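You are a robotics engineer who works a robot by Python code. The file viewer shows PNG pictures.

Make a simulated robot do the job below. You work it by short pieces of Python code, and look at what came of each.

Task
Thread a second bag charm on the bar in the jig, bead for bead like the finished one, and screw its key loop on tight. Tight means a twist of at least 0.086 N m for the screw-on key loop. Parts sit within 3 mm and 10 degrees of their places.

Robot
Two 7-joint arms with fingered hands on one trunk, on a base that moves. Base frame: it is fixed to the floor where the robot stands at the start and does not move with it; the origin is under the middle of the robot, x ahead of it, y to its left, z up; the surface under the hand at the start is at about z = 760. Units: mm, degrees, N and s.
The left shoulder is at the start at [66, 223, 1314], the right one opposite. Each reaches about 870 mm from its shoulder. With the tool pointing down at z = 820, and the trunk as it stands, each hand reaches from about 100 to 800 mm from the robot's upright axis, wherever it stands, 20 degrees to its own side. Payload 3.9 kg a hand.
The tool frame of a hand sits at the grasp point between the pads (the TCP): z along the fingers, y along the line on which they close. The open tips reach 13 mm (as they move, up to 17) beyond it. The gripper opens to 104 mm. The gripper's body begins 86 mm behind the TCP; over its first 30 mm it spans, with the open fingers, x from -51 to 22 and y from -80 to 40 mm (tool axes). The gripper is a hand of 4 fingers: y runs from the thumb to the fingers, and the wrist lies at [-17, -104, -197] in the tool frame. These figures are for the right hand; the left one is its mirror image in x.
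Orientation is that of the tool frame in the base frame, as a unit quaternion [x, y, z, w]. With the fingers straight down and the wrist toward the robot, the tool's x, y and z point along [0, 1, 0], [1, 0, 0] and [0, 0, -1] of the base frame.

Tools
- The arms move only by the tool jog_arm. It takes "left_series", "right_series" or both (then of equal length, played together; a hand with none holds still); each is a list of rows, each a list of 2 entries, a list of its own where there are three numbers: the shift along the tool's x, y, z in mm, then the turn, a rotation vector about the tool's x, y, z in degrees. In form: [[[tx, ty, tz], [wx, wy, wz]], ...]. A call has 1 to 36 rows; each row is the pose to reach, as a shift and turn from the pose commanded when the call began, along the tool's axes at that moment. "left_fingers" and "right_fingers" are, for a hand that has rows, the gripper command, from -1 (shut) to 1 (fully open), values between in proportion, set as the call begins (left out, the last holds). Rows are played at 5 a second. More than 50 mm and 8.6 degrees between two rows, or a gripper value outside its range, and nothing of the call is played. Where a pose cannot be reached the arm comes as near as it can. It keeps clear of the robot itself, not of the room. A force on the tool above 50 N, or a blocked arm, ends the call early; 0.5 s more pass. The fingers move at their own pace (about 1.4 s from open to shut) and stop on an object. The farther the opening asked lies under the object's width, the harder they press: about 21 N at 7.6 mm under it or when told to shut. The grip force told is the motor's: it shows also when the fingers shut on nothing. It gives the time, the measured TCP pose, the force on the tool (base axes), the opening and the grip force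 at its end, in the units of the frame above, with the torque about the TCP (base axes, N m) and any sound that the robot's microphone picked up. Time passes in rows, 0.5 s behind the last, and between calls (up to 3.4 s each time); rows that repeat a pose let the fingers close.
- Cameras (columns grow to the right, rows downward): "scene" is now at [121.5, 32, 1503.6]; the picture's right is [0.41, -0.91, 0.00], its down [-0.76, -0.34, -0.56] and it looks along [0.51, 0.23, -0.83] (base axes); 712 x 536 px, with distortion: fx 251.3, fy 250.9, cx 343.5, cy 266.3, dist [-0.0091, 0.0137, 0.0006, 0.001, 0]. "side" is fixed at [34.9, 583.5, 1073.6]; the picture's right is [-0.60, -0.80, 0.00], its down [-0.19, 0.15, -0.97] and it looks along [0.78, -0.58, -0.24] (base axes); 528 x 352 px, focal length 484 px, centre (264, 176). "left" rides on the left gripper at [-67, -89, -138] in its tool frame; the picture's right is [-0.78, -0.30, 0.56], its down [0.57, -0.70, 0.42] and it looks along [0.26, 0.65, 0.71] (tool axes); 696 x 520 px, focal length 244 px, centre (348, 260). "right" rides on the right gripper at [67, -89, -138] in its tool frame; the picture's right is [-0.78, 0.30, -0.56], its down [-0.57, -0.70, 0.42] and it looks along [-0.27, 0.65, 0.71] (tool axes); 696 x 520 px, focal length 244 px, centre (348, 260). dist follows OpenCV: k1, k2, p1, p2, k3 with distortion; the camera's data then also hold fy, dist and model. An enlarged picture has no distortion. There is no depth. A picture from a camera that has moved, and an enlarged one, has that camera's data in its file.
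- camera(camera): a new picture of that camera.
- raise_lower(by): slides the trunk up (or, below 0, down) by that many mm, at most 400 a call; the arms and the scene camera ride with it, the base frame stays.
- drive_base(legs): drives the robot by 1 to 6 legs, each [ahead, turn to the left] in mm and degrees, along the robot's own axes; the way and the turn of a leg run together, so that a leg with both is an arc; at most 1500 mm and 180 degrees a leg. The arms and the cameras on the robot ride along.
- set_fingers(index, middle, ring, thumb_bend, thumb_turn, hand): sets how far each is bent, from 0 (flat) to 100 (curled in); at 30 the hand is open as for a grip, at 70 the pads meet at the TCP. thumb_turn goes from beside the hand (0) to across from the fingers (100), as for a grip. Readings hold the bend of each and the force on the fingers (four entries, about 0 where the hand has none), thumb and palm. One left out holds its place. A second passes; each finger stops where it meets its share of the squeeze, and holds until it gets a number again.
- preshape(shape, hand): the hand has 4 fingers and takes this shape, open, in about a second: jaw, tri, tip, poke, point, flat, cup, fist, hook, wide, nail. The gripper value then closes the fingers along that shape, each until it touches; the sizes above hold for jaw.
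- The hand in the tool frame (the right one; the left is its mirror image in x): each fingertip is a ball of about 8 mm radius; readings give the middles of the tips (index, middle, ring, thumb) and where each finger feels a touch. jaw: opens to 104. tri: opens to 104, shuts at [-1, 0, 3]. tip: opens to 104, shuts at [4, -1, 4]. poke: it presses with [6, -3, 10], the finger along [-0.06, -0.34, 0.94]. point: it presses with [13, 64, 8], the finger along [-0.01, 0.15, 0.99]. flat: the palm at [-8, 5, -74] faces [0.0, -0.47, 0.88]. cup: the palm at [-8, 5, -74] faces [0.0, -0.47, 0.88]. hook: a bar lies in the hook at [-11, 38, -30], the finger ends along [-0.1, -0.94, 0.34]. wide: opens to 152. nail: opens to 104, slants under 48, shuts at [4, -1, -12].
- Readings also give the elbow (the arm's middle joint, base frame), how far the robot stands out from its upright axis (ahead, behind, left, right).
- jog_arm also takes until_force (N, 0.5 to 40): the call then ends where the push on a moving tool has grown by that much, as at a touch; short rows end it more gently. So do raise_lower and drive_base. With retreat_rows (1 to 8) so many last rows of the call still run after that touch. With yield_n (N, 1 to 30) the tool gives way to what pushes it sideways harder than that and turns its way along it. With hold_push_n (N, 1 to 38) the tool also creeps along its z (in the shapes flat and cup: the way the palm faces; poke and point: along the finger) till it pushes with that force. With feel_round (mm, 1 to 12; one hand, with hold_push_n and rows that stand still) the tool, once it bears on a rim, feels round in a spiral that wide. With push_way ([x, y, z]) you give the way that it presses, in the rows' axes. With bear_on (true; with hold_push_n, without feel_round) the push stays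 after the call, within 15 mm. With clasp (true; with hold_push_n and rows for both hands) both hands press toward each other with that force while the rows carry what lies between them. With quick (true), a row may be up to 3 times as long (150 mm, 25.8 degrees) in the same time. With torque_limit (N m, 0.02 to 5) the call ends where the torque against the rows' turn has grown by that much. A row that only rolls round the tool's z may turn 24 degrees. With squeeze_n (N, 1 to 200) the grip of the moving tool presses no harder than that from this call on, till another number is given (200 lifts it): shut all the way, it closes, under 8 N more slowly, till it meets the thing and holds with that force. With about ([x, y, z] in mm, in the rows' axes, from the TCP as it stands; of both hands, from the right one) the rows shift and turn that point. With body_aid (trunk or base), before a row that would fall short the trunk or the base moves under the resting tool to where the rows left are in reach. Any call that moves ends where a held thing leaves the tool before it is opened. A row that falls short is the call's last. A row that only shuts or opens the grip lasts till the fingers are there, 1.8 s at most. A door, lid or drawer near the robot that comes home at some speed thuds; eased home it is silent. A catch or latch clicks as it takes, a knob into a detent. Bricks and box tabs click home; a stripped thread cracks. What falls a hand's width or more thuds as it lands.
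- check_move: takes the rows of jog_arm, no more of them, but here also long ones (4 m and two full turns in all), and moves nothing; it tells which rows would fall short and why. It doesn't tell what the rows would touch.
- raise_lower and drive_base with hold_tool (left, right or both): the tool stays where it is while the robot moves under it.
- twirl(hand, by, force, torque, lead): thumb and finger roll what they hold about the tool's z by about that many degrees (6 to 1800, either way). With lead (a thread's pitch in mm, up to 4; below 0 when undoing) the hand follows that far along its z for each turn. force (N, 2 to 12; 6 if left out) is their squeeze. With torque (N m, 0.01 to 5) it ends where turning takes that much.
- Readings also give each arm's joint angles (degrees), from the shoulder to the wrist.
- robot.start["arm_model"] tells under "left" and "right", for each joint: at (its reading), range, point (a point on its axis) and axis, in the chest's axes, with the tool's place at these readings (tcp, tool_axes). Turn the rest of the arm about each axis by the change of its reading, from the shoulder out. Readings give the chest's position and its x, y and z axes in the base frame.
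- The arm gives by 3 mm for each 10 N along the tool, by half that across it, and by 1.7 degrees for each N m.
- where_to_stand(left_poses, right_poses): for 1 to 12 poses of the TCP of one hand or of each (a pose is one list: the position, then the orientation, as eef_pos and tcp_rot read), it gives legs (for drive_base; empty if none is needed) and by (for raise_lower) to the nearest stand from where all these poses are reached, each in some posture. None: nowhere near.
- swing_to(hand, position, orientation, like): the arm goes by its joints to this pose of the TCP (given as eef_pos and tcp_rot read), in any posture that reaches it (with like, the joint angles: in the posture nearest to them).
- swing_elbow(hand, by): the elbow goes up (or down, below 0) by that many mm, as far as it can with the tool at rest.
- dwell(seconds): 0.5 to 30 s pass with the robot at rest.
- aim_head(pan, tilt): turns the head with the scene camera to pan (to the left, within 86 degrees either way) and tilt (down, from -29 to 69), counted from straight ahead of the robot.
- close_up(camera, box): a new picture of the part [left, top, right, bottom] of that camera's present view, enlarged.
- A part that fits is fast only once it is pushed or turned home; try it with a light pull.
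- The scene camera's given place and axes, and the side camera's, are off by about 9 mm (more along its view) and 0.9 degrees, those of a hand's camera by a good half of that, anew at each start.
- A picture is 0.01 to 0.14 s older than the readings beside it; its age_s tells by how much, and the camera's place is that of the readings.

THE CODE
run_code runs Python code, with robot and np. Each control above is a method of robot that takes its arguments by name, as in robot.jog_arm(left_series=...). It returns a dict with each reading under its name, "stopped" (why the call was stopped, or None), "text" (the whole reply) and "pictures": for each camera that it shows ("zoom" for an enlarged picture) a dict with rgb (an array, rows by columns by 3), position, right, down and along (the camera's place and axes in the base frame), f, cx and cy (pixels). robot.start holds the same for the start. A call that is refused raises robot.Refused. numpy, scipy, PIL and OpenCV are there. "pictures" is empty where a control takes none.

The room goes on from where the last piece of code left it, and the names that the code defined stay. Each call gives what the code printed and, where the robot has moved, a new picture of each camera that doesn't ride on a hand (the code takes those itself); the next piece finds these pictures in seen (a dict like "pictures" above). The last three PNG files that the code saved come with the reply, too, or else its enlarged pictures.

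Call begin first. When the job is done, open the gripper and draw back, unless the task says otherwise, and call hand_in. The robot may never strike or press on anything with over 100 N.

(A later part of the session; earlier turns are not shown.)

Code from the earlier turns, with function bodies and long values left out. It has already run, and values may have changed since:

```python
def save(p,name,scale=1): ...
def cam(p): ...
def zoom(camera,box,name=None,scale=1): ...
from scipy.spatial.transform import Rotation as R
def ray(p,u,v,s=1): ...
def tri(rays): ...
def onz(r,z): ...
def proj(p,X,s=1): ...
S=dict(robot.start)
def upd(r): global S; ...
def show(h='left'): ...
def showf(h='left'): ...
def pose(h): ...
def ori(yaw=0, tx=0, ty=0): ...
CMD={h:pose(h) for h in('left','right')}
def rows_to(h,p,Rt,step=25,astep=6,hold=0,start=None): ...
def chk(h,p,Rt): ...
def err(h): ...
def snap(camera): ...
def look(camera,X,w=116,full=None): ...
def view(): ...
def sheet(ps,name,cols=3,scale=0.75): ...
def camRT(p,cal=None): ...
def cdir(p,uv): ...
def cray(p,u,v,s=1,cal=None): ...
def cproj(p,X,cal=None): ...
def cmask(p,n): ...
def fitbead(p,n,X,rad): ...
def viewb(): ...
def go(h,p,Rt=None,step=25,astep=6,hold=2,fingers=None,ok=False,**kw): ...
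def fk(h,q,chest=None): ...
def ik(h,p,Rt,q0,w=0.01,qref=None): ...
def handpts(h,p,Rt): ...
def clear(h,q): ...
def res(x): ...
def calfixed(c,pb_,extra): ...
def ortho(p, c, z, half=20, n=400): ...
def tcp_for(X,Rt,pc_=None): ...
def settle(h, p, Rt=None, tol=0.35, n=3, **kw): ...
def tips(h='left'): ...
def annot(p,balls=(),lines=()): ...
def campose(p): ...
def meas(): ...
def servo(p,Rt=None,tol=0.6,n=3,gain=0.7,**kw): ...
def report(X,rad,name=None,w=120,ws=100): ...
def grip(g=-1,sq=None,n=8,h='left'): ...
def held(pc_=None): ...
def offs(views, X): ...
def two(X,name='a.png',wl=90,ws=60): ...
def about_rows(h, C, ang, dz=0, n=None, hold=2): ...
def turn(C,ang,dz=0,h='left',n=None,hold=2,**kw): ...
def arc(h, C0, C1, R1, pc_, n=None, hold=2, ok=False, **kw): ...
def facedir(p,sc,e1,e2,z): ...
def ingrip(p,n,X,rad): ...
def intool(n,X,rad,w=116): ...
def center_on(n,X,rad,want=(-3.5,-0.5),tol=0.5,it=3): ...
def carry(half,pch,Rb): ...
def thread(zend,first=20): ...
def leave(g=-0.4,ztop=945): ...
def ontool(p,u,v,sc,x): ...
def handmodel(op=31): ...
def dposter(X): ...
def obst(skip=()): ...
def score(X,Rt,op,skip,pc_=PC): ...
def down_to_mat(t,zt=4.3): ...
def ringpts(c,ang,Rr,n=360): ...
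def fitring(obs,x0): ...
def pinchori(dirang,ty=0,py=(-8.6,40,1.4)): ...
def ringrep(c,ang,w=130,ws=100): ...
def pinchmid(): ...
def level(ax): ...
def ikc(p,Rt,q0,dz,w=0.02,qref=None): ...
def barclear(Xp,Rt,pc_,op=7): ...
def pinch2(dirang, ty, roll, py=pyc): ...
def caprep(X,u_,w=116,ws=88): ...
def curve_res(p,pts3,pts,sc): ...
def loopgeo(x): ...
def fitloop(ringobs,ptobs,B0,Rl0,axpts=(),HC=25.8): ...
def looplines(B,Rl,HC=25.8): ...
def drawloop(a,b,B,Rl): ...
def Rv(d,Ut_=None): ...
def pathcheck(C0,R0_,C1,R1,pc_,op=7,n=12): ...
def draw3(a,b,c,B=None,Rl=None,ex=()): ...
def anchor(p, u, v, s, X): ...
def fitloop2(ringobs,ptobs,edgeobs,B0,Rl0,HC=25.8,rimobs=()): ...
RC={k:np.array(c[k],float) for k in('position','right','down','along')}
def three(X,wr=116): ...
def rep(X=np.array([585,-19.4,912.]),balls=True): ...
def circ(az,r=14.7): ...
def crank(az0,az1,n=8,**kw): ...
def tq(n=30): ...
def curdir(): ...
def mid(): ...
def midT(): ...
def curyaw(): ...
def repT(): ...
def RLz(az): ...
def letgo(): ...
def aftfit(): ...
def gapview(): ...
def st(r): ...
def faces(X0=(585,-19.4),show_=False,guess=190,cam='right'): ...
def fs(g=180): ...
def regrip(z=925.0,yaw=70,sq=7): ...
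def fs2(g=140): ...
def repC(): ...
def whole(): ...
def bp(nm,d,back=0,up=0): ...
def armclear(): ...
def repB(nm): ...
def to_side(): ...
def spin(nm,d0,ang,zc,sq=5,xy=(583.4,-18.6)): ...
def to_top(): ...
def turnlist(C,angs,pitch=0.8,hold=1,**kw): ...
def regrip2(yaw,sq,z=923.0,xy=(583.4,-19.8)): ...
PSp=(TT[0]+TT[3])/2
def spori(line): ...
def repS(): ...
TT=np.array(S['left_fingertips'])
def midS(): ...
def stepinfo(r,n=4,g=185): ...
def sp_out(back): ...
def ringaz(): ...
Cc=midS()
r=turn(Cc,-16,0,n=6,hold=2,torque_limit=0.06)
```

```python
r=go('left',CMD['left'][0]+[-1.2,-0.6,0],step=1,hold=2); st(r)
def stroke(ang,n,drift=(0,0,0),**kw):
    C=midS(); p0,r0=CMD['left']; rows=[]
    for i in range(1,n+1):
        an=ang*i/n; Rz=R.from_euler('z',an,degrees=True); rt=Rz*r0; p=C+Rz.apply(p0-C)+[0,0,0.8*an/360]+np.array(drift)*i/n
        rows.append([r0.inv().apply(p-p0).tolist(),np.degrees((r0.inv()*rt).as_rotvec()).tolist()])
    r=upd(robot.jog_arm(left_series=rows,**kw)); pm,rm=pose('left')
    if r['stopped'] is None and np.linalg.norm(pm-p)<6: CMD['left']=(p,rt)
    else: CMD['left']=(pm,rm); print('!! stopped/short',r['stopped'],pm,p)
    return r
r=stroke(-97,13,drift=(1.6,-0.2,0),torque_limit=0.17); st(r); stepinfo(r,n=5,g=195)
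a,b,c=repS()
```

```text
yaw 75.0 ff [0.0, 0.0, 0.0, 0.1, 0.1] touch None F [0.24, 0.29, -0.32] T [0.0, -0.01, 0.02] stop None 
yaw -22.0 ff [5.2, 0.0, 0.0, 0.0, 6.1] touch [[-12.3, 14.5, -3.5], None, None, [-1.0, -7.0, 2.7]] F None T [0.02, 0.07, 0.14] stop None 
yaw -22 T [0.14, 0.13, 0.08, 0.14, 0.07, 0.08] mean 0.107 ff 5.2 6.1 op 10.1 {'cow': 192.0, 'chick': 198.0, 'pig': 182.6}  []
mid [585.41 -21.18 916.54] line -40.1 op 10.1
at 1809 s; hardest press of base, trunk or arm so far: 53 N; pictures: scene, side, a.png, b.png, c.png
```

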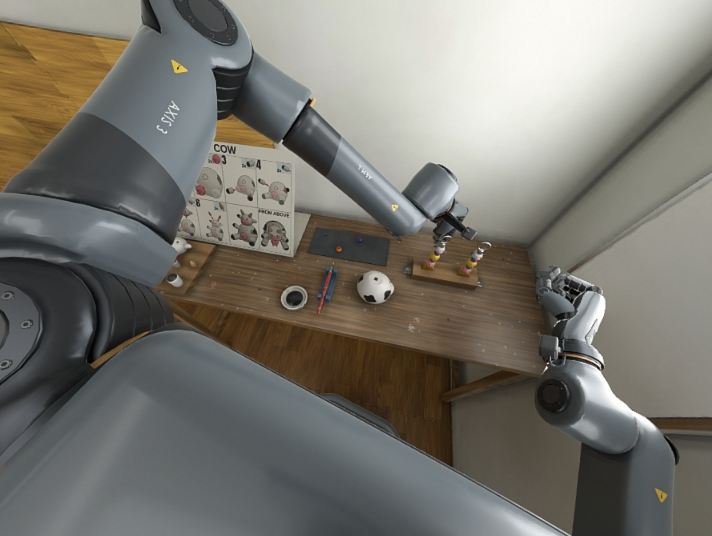

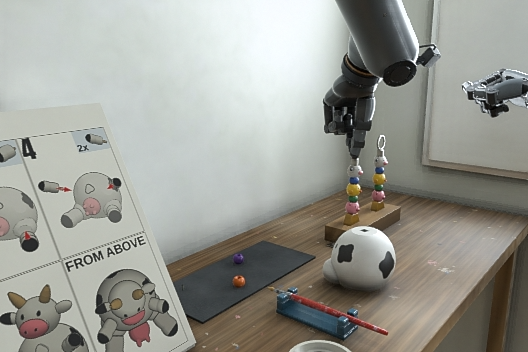

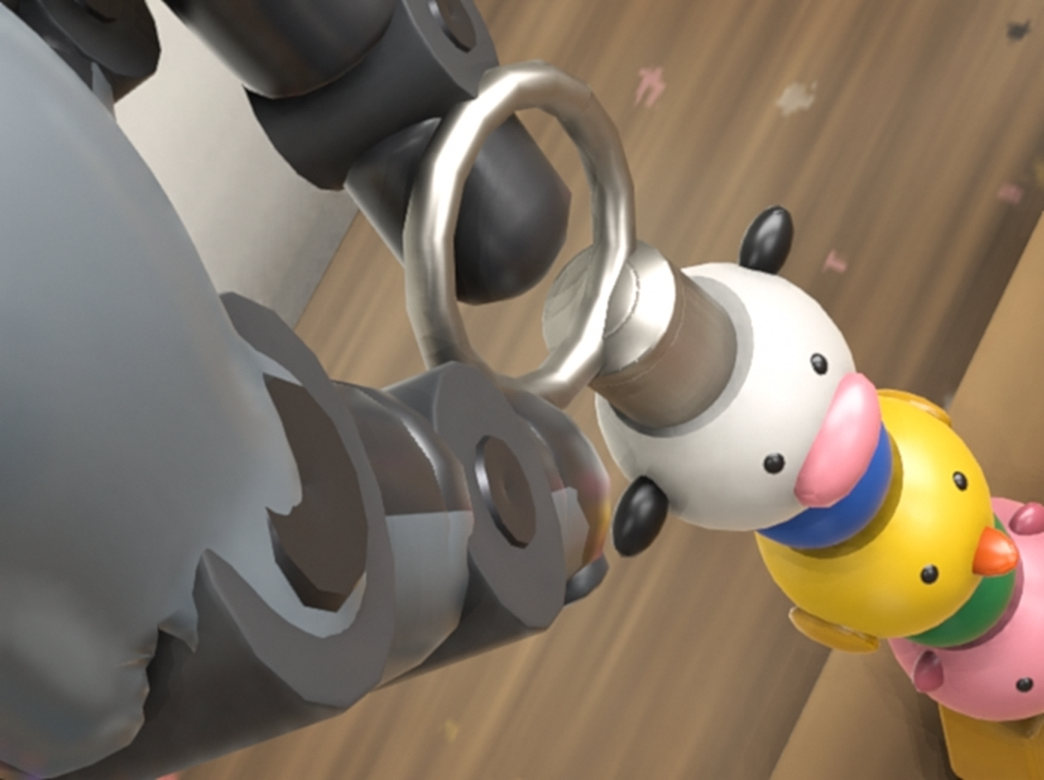

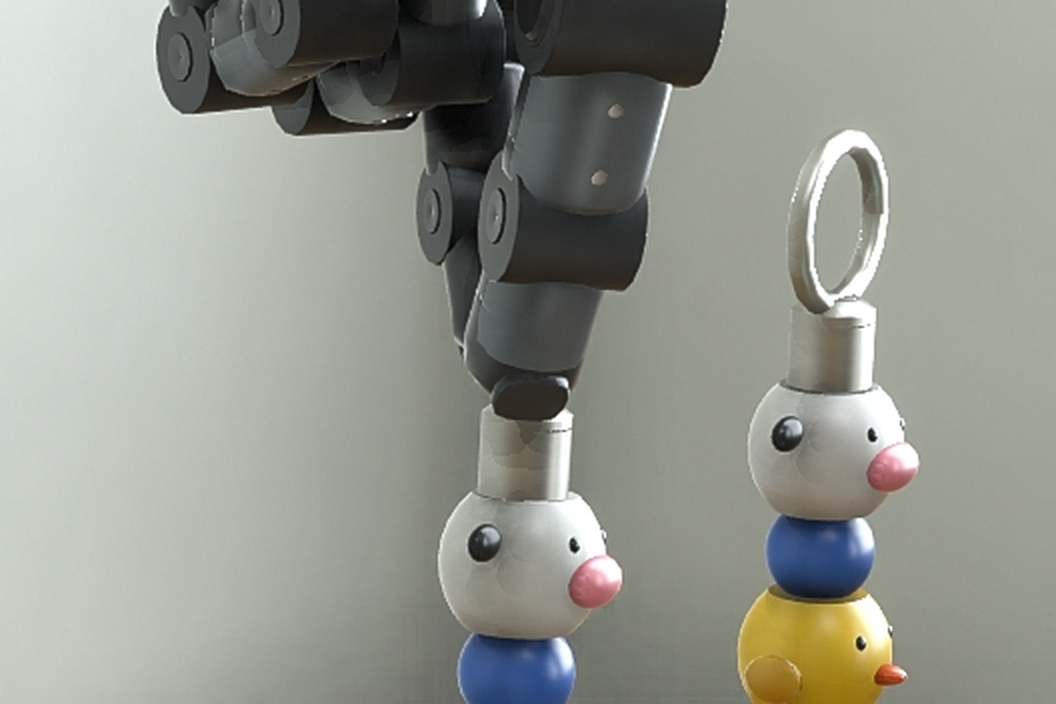

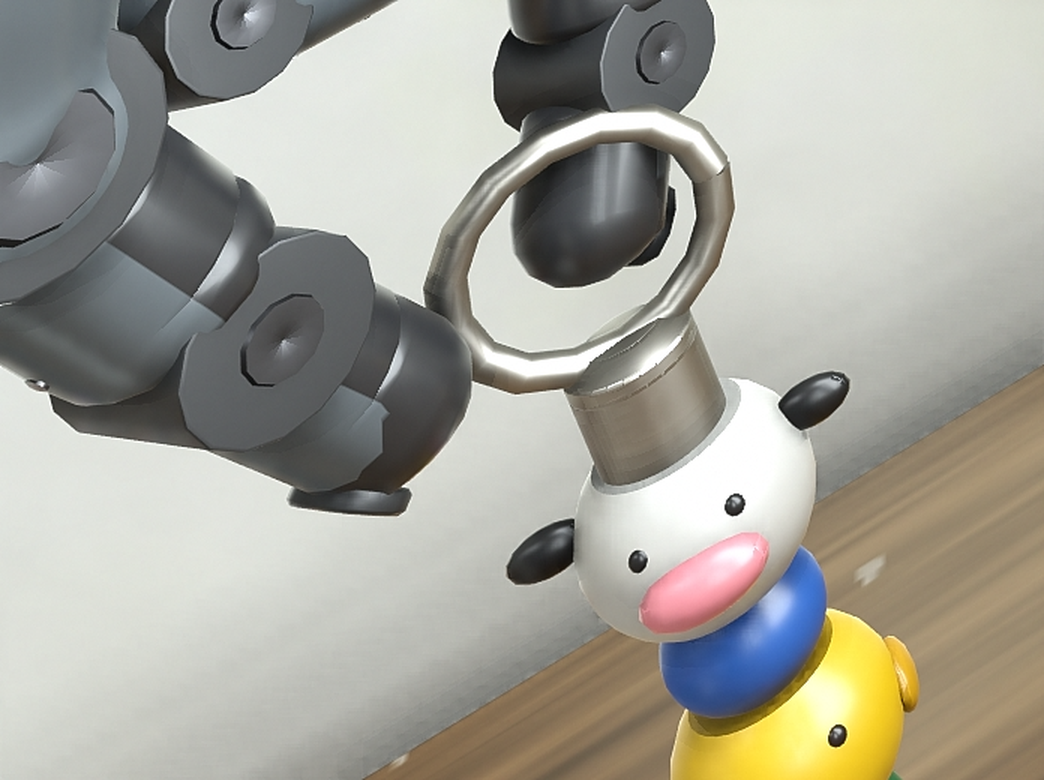

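```python
Cc=midS()
r=turn(Cc,+14,-0.5,n=7,hold=2); st(r)
r=turn(midS(),+18,0,n=7,hold=3); st(r)
print(fs(195))
a,b,c=repS()
```

```text
yaw -8.0 ff [0.4, 0.0, 0.1, 0.0, 0.5] touch [[-13.1, 12.0, -5.4], None, None, [0.3, -3.7, 3.3]] F [-0.49, 0.78, 0.17] T [-0.03, 0.0, 0.0] stop None 
!! stopped/short stopped in row 7 (left hand): the held thing left the tool; the commanded pose is now the measured one [587.4 -17.  918.4] [583.41 -16.12 918.98]
yaw 6.3 ff [0.1, 0.0, 0.1, 0.1, 0.2] touch None F None T [-0.03, 0.0, 0.04] stop stopped in row 7 (left hand): the held thing left the tool; the commanded pose is now the measured one 
{'cow': 198.8, 'chick': 203.9, 'pig': 187.5}
mid [584.92 -22.27 916.  ] line -12.0 op 9.9
at 1813 s; hardest press of base, trunk or arm so far: 53 N; pictures: scene, side, a.png, b.png, c.png
```

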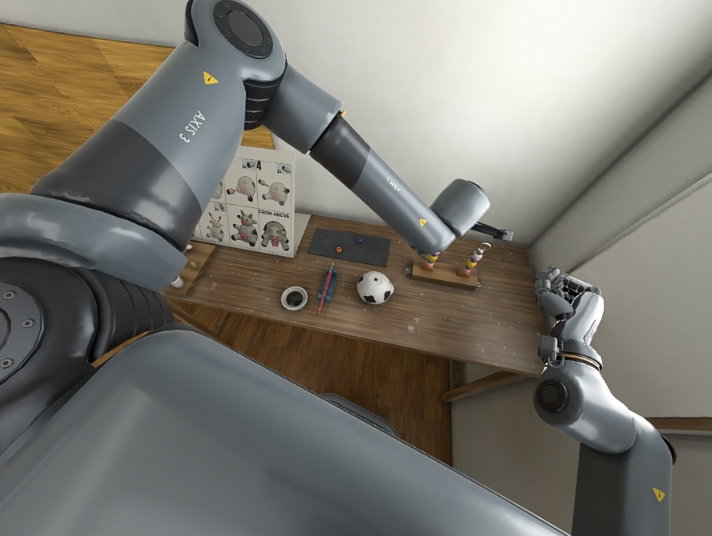

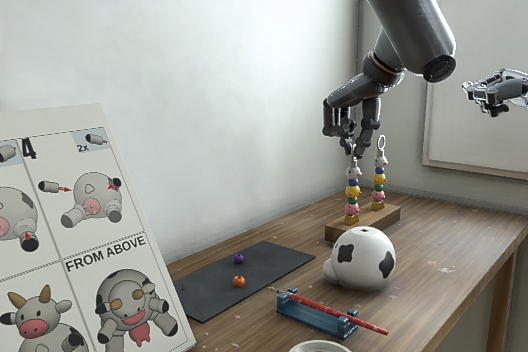

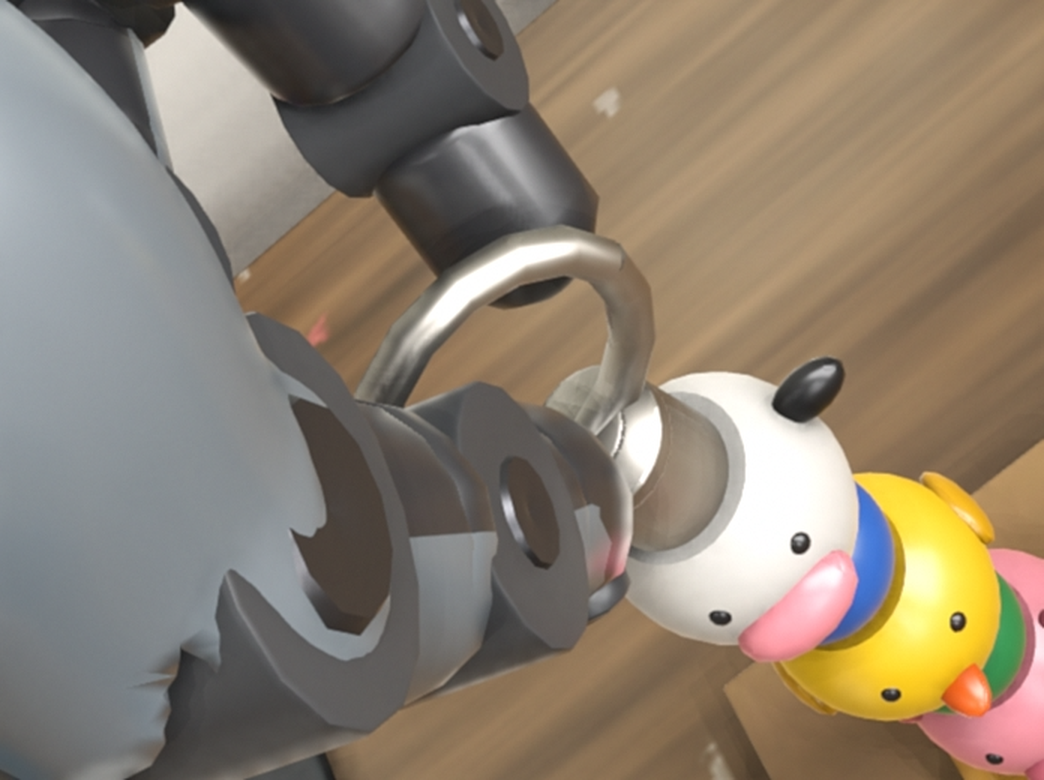

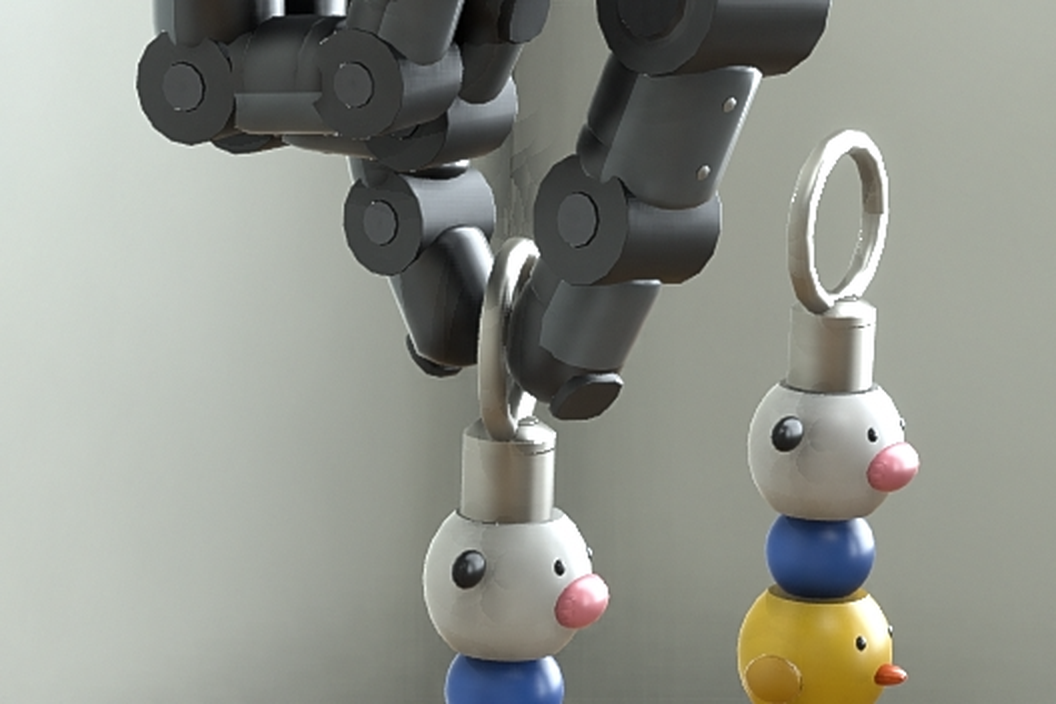

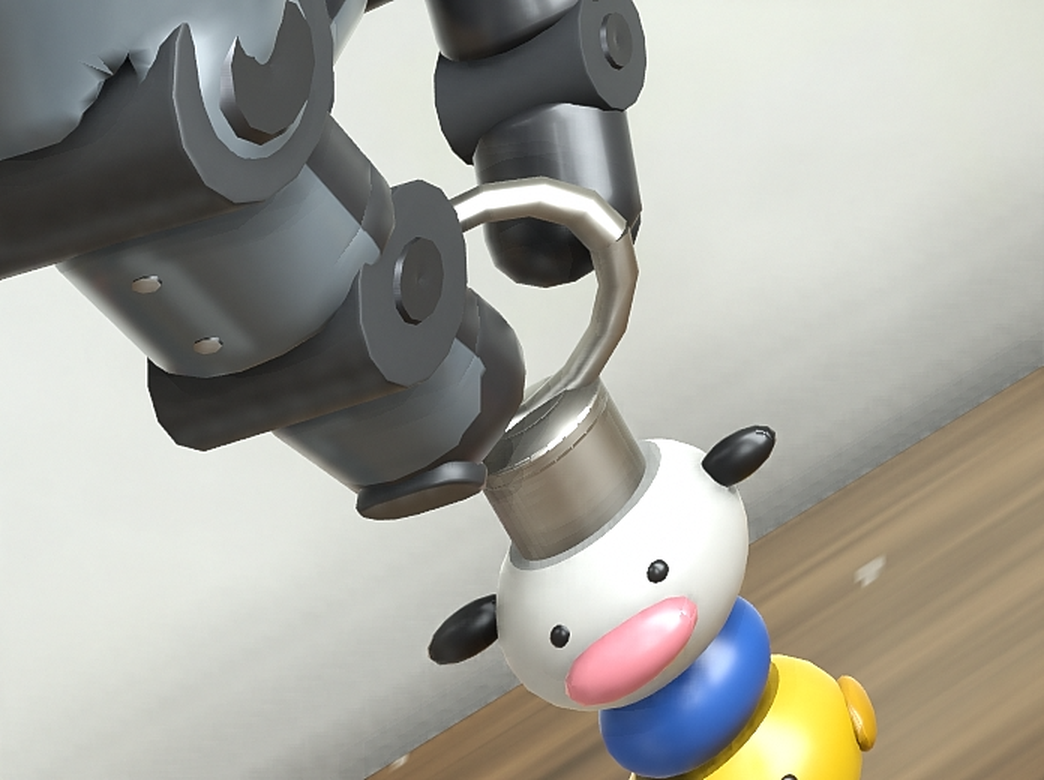

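```python
def actmid():
    p=snap('left'); hp,hr=campose(p); T=hp+hr.apply([TT[0],TT[3]]); return (T[0]+T[1])/2, np.degrees(np.arctan2(*(T[0]-T[1])[[1,0]]))
TT=np.mean([upd(robot.dwell(seconds=0.5))['left_fingertips'] for i in range(2)],0); PSp=(TT[0]+TT[3])/2; print(TT[[0,3]],PSp)
for i in range(2):
    m,l=actmid(); e=np.array([584.3,-19.5,916.3])-m; print(m,l,e)
    if np.linalg.norm(e)>0.6: r=go('left',CMD['left'][0]+e*0.85,step=1,hold=3,ok=True)
r=turn(midS(),-8,0,n=4,hold=3,torque_limit=0.06); st(r); print(actmid(),fs(195))
a,b,c=repS()
```

```text
[[ -7.3  11.1   3.3]
 [  0.  -13.7   3.3]] [-3.65 -1.3   3.3 ]
Traceback (most recent call last):
  File "code220", line 6, in <module>
    m,l=actmid(); e=np.array([584.3,-19.5,916.3])-m; print(m,l,e)
        ~~~~~~^^
  File "code220", line 3, in actmid
    p=snap('left'); hp,hr=campose(p); T=hp+hr.apply([TT[0],TT[3]]); return (T[0]+T[1])/2, np.degrees(np.arctan2(*(T[0]-T[1])[[1,0]]))
                          ~~~~~~~^^^
  File "code23", line 4, in campose
    o,M=camRT(p); r=R.from_matrix(M)*CM.inv(); return o-r.apply(CO),r
        ~~~~~^^^
  File "code9", line 5, in camRT
    cal=CAL[p['cam']] if cal is None else cal
            ~^^^^^^^
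KeyError: 'cam'
at 1814 s; hardest press of base, trunk or arm so far: 53 N; pictures: scene, side
```

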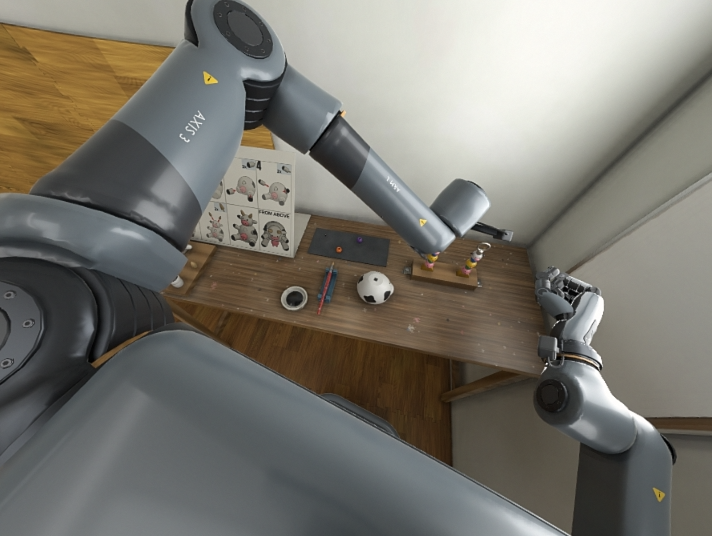

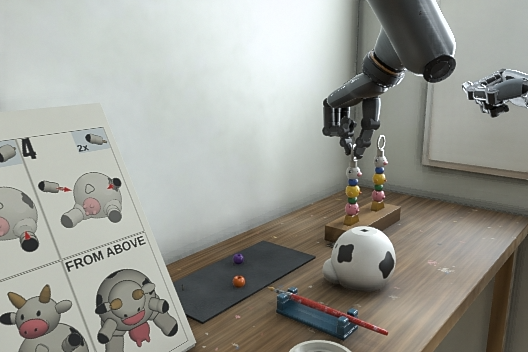

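```python
TT=np.array([[-7.7,11,3.6],[0,0,0],[0,0,0],[0,-13.2,3.2]]); PSp=(TT[0]+TT[3])/2
def actmid():
    p=look('left',np.array([585,-19.4,912.]),116); hp,hr=campose(p); T=hp+hr.apply([TT[0],TT[3]]); return (T[0]+T[1])/2, np.degrees(np.arctan2(*(T[0]-T[1])[[1,0]]))
for i in range(2):
    m,l=actmid(); e=np.array([584.3,-19.5,916.3])-m; print(m,l,e)
    if np.linalg.norm(e)>0.6: r=go('left',CMD['left'][0]+e*0.85,step=1,hold=3,ok=True)
r=turn(midS(),-8,0,n=4,hold=3,torque_limit=0.06); st(r); print(actmid(),fs(195))
a,b,c=repS()
```

```text
[585.29 -22.37 916.03] -11.445449691025068 [-0.99  2.87  0.27]
[585.31 -19.61 916.66] -11.448567633497884 [-1.01  0.11 -0.36]
yaw -1.7 ff [0.5, 0.0, 0.1, 0.0, 0.3] touch [[-14.1, 9.0, 4.4], None, None, [4.2, -6.6, 2.6]] F [-0.02, -0.06, 0.08] T [-0.02, 0.02, -0.02] stop None 
(array([584.65, -19.57, 915.64]), np.float64(-19.35469694397191)) {'cow': 197.4, 'chick': 202.5, 'pig': 186.7}
mid [584.65 -19.57 915.64] line -19.4 op 7.3
at 1818 s; hardest press of base, trunk or arm so far: 53 N; pictures: scene, side, a.png, b.png, c.png
```

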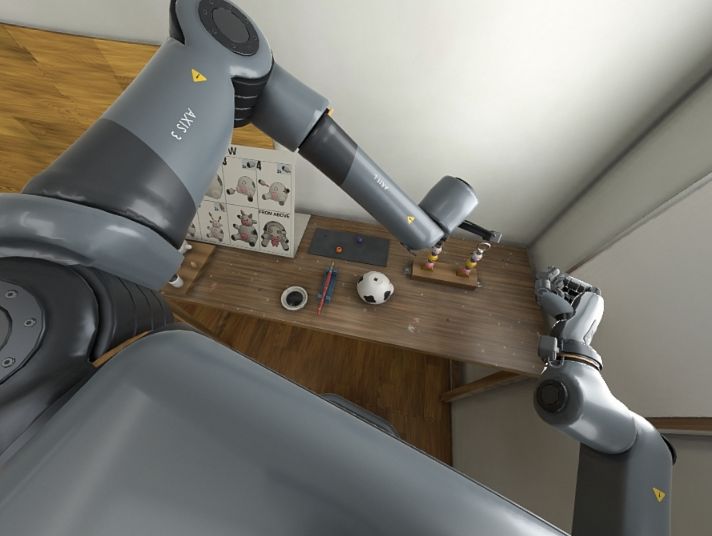

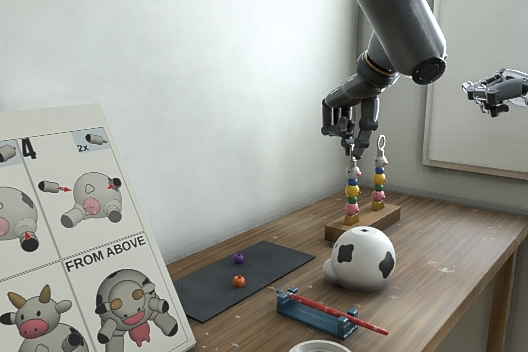

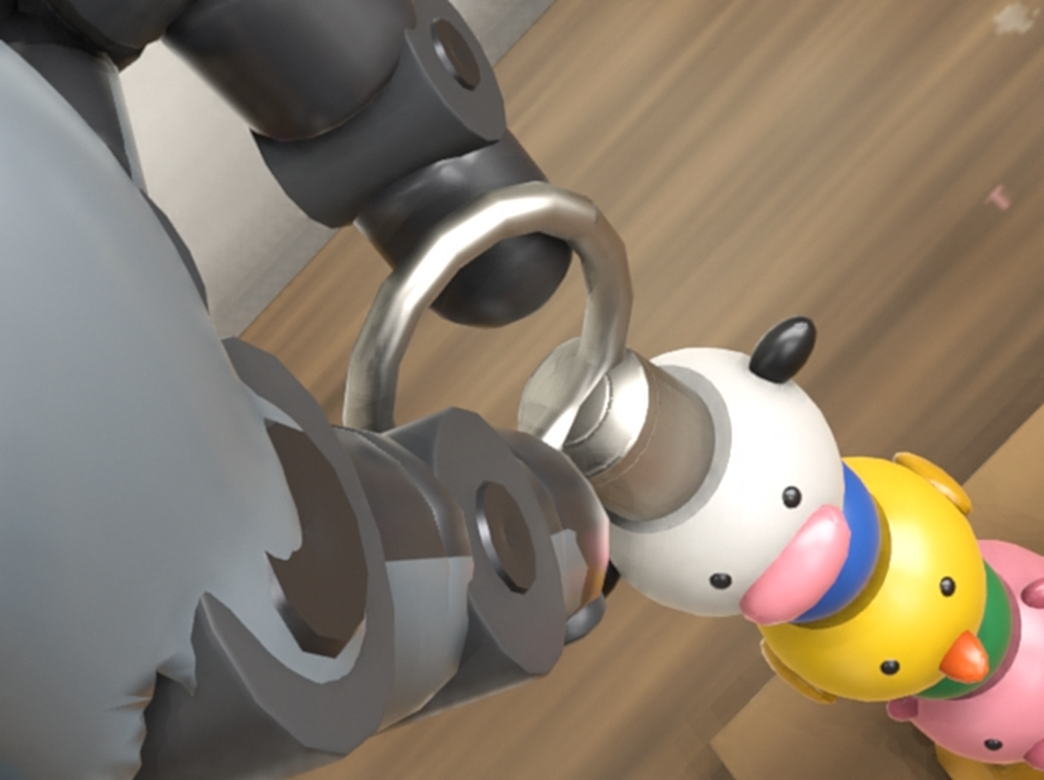

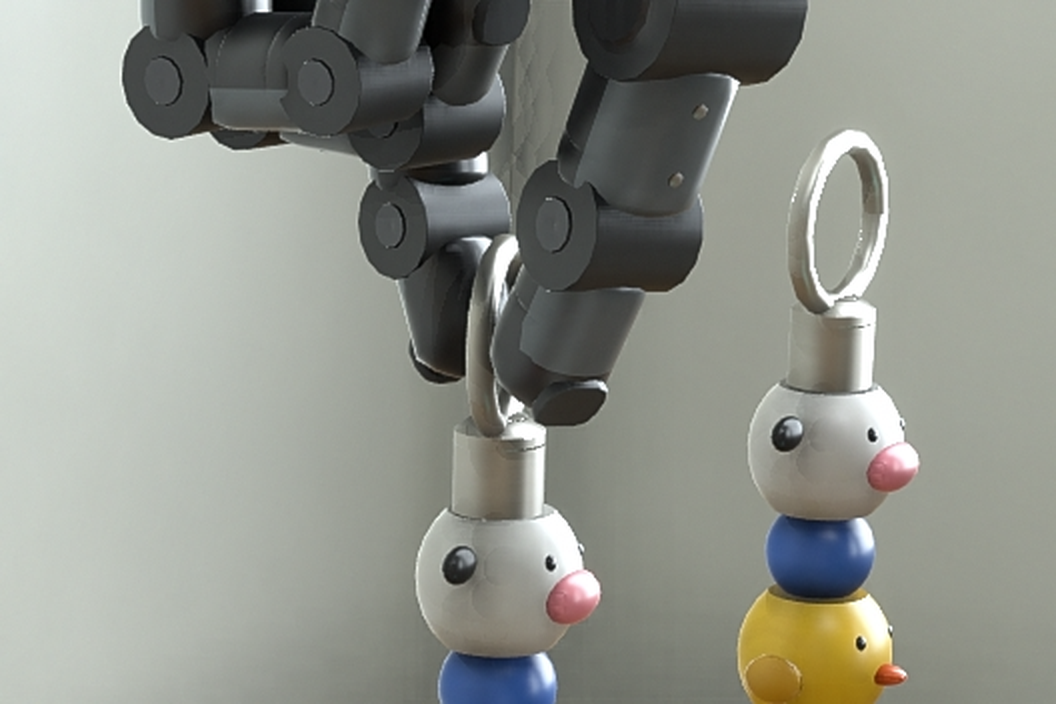

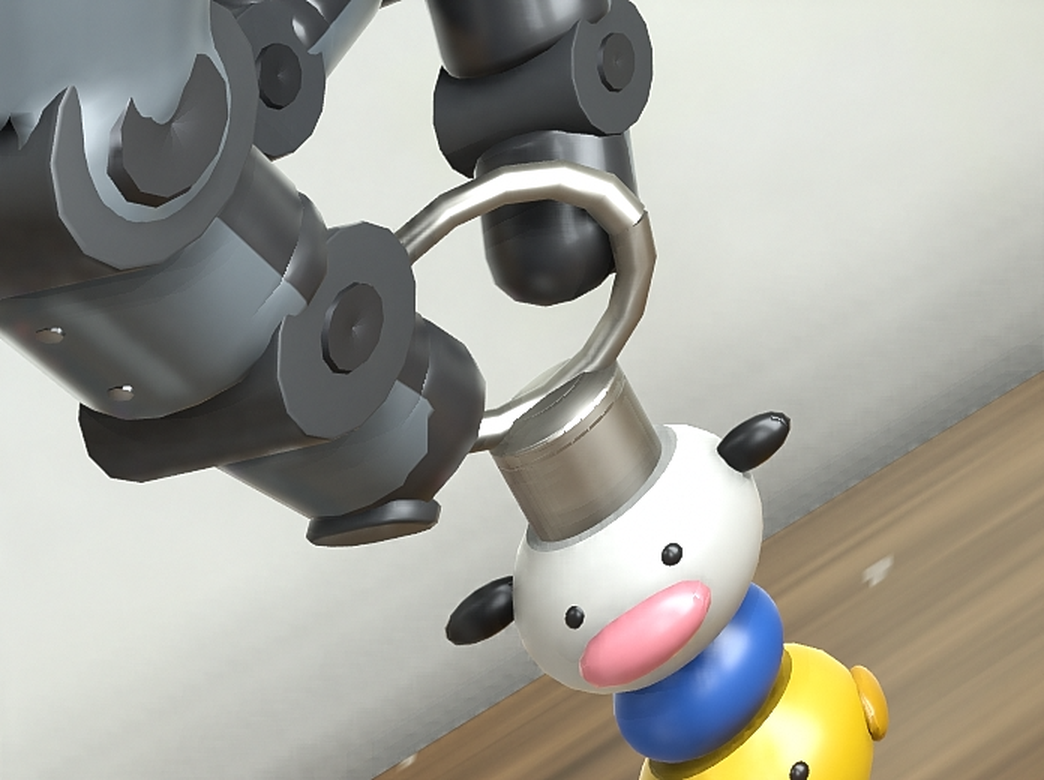

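```python
r=turn(midS(),+7,0,n=3,hold=1); 
r=go('left',CMD['left'][0]+[-0.3,-2.6,0.3],step=1,hold=3,ok=True)
def touchsym(r):
    t=r.get('left_touch')
    if not t or t[0] is None or t[3] is None: print('no two touches',t); return
    A=np.array(t[0])[:2]; B=np.array(t[3])[:2]; u=(A-B)/np.linalg.norm(A-B)
    print('index',(A-TT[0][:2])@u,'thumb',-(B-TT[3][:2])@u,'span',np.linalg.norm(A-B))
r=turn(midS(),-9,0,n=4,hold=3,torque_limit=0.08); st(r); touchsym(r); print(actmid(),fs(195))
a,b,c=repS()
```

```text
yaw -3.7 ff [1.3, 0.0, 0.0, 0.1, 1.3] touch [[-12.1, 7.2, 4.5], None, None, [4.9, -10.1, 1.7]] F [-0.11, 0.12, 0.4] T [0.01, 0.02, 0.01] stop None 
index 0.37353600066074916 thumb 1.2232685584552367 span 24.254690268069805
(array([584.99, -20.95, 916.57]), np.float64(-21.523959315528835)) {'cow': 197.1, 'chick': 202.4, 'pig': 185.8}
mid [584.99 -20.95 916.57] line -21.5 op 8.4
at 1822 s; hardest press of base, trunk or arm so far: 53 N; pictures: scene, side, a.png, b.png, c.png
```

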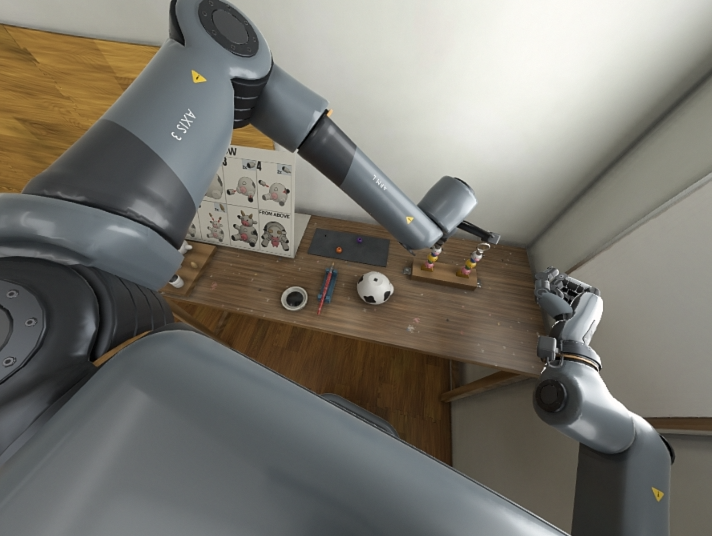

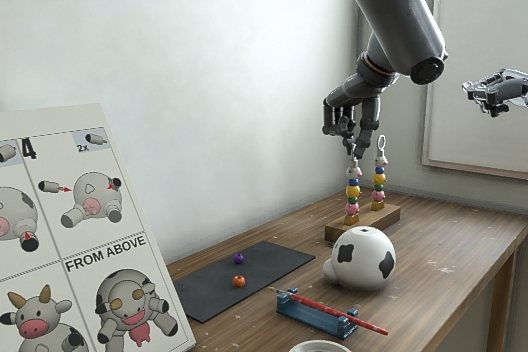

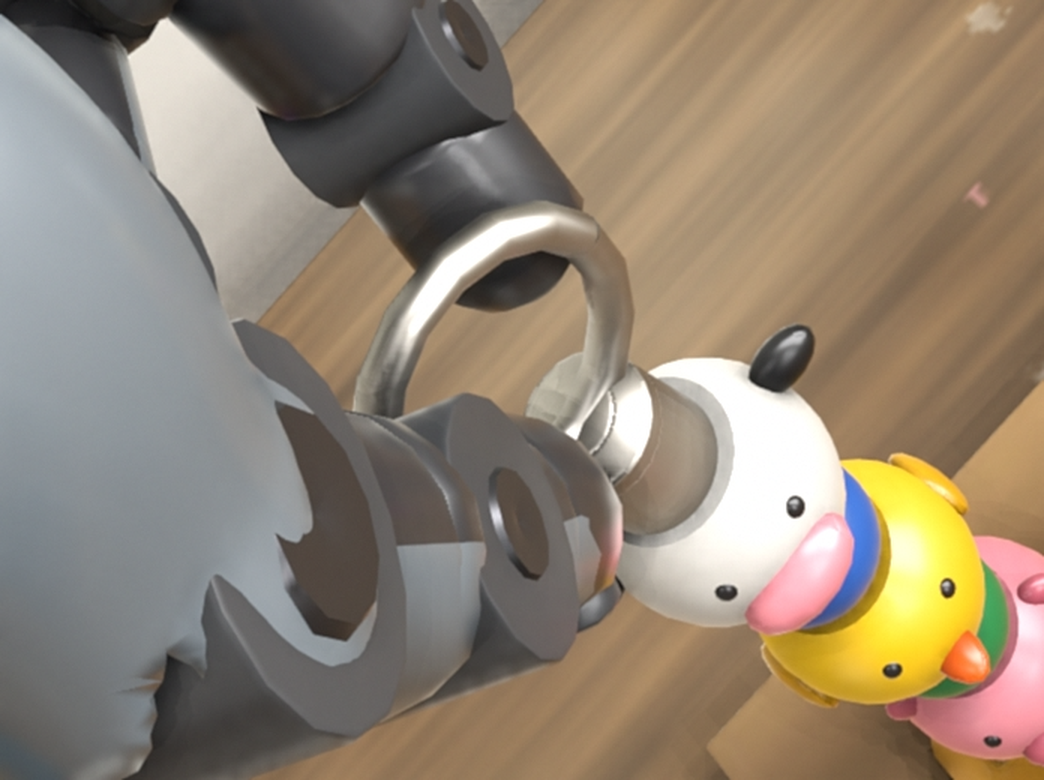

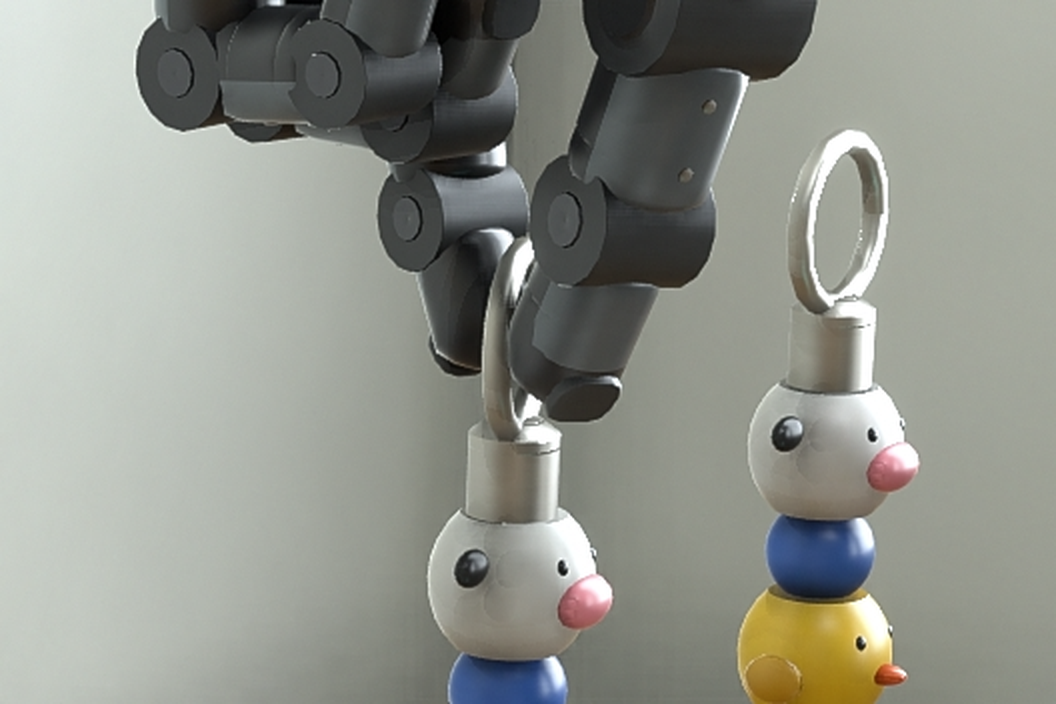

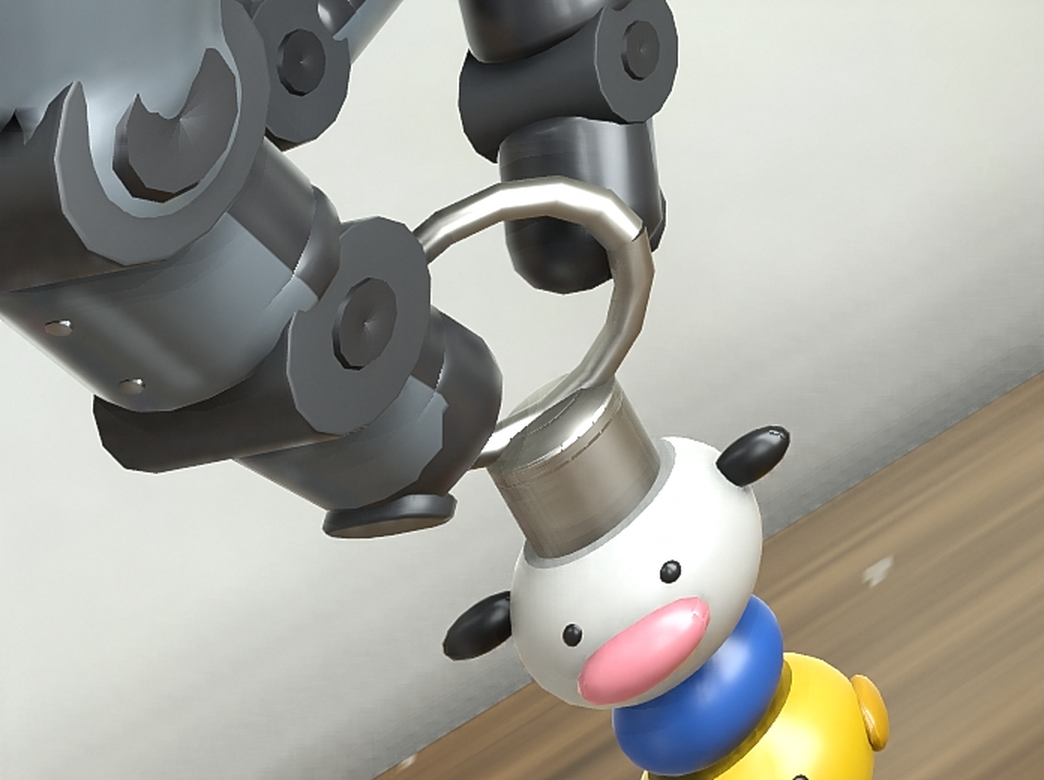

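```python
r=stroke(-18,3,torque_limit=0.16); st(r); touchsym(r); stepinfo(r,n=5,g=195)
a,b,c=repS()
```

```text
yaw -21.7 ff [6.4, 0.0, 0.1, 0.0, 6.1] touch [[-10.5, 10.3, 5.2], None, None, [2.6, -10.7, 4.8]] F None T [-0.03, 0.02, 0.11] stop None 
index 0.8880463778102295 thumb -0.7450216199645419 span 24.750959577357804
yaw -22 T [0.11, 0.17, 0.17, 0.17, 0.22, 0.16] mean 0.167 ff 6.4 6.1 op 9.4 {'cow': 192.3, 'chick': 197.9, 'pig': 185.9}  []
mid [583.72 -21.18 916.49] line -39.3 op 9.4
at 1826 s; hardest press of base, trunk or arm so far: 53 N; pictures: scene, side, a.png, b.png, c.png
```

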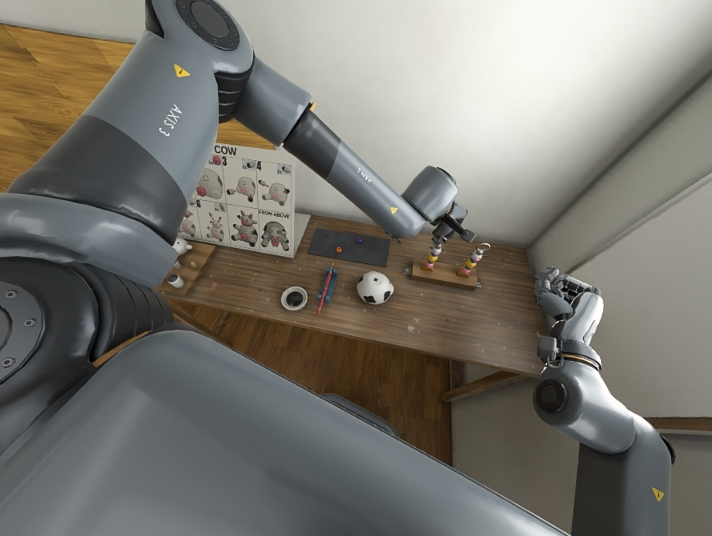

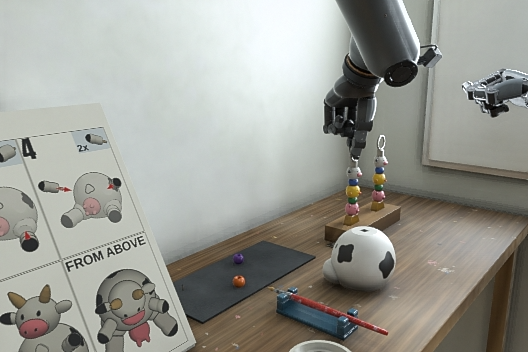

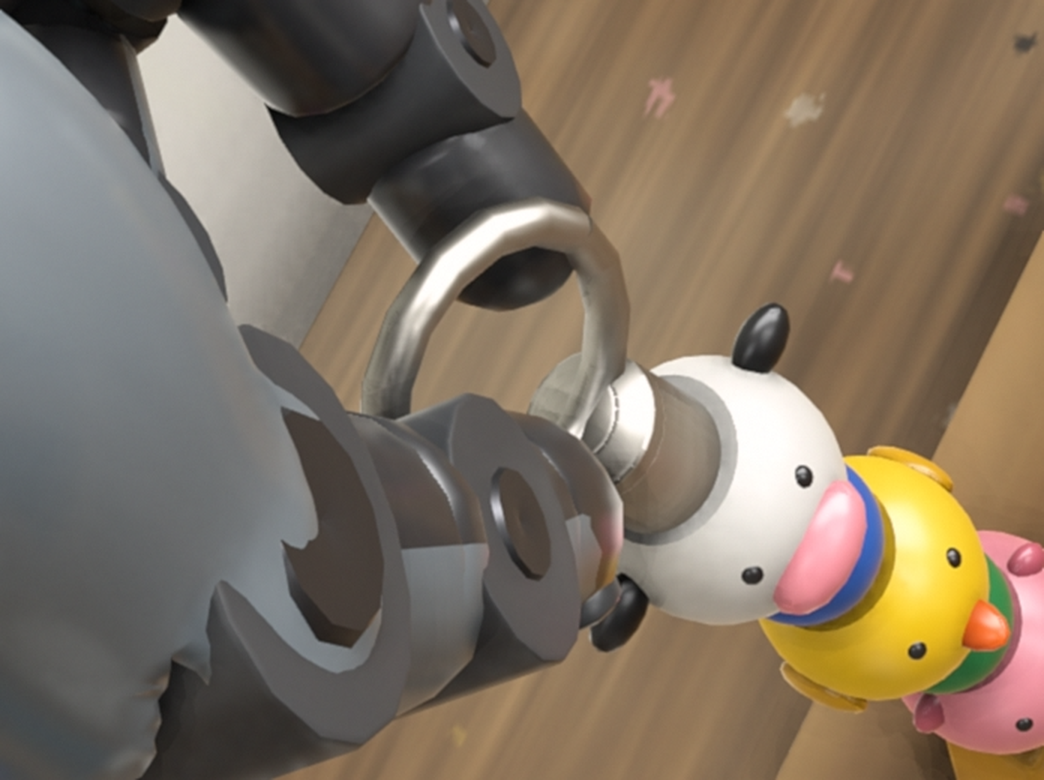

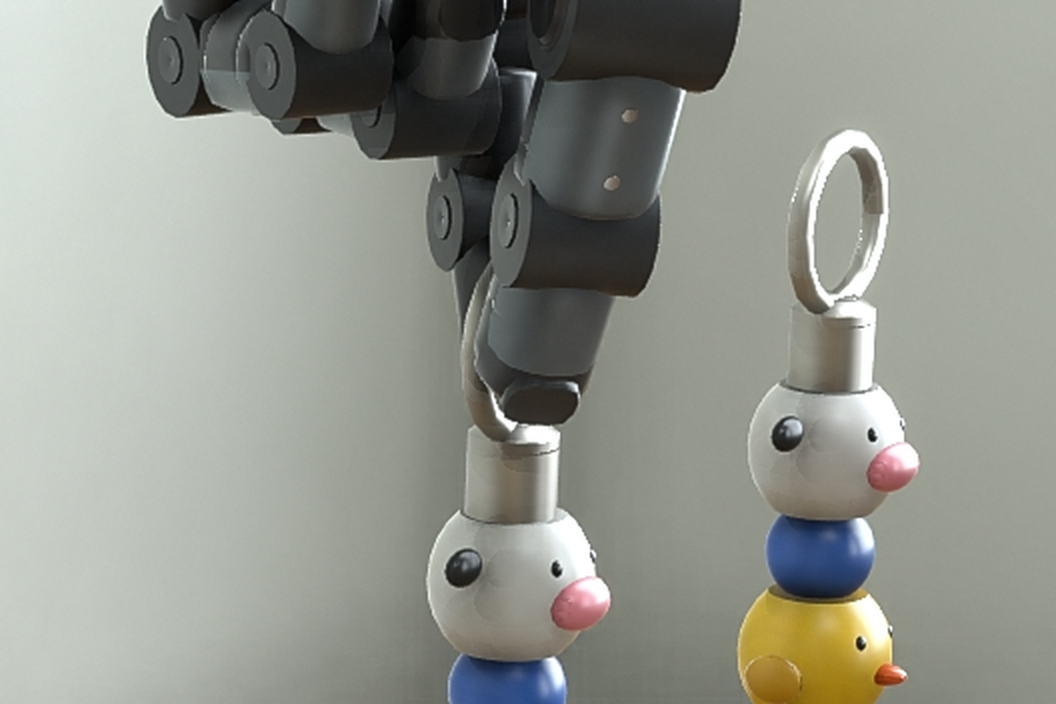

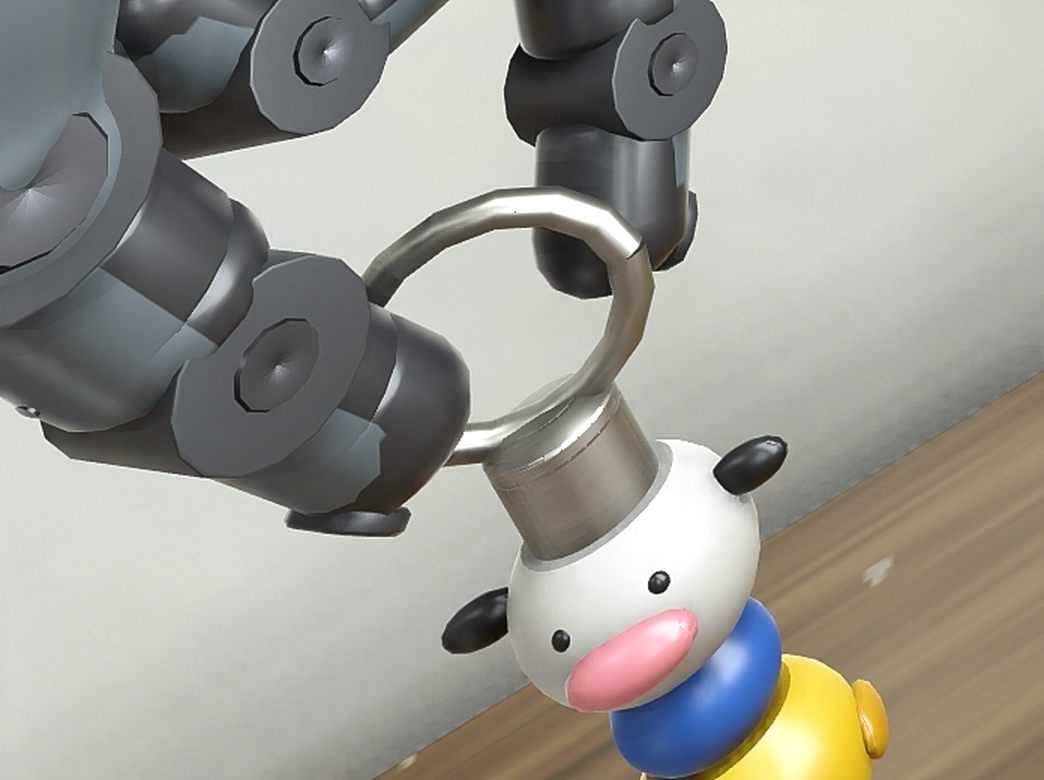

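```python
show(); showf()
print(midS())
```

```text
left pos [586.3, -18.9, 919.2] q [0.827, 0.562, 0.004, 0.011] F [0.1, 0.0, -0.9] T [-0.03, -0.01, 0.16] open 9.4 gf 0.1 stopped None
left tip open 9.4 bend [66.0, 93.0, 95.0, 66.0, 100.0] tips [[-8.1, 11.6, 3.7], [11.2, -3.8, -46.3], [30.3, -6.6, -53.4], [0.2, -14.5, 2.9]] ff [7.5, 0.0, 0.1, 0.0, 7.4, 0.1]
[584.81 -21.04 915.19]
at 1826 s; hardest press of base, trunk or arm so far: 53 N; pictures: none, as the robot has not moved
```

```python
r=turn(midS(),32,0,n=8,hold=1)
show(); showf()
print(r['stopped'])
print(fs(195))
```

```text
left pos [583.6, -16.4, 919.5] q [0.642, 0.766, 0.007, 0.009] F [0.3, -0.1, 0.2] T [-0.02, 0.0, -0.03] open 7.9 gf 0.1 stopped None
left tip open 7.9 bend [66.0, 93.0, 95.0, 67.0, 100.0] tips [[-7.9, 11.9, 4.8], [11.2, -3.8, -46.3], [30.3, -6.6, -53.4], [-0.2, -13.2, 3.3]] ff [0.0, 0.0, 0.1, 0.1, 0.1, 0.0]
None
{'cow': 192.0, 'chick': 197.2, 'pig': 186.2}
at 1828 s; hardest press of base, trunk or arm so far: 53 N; pictures: scene, side, 3203_zoom.png, 3204_zoom.png, 3205_zoom.png
```

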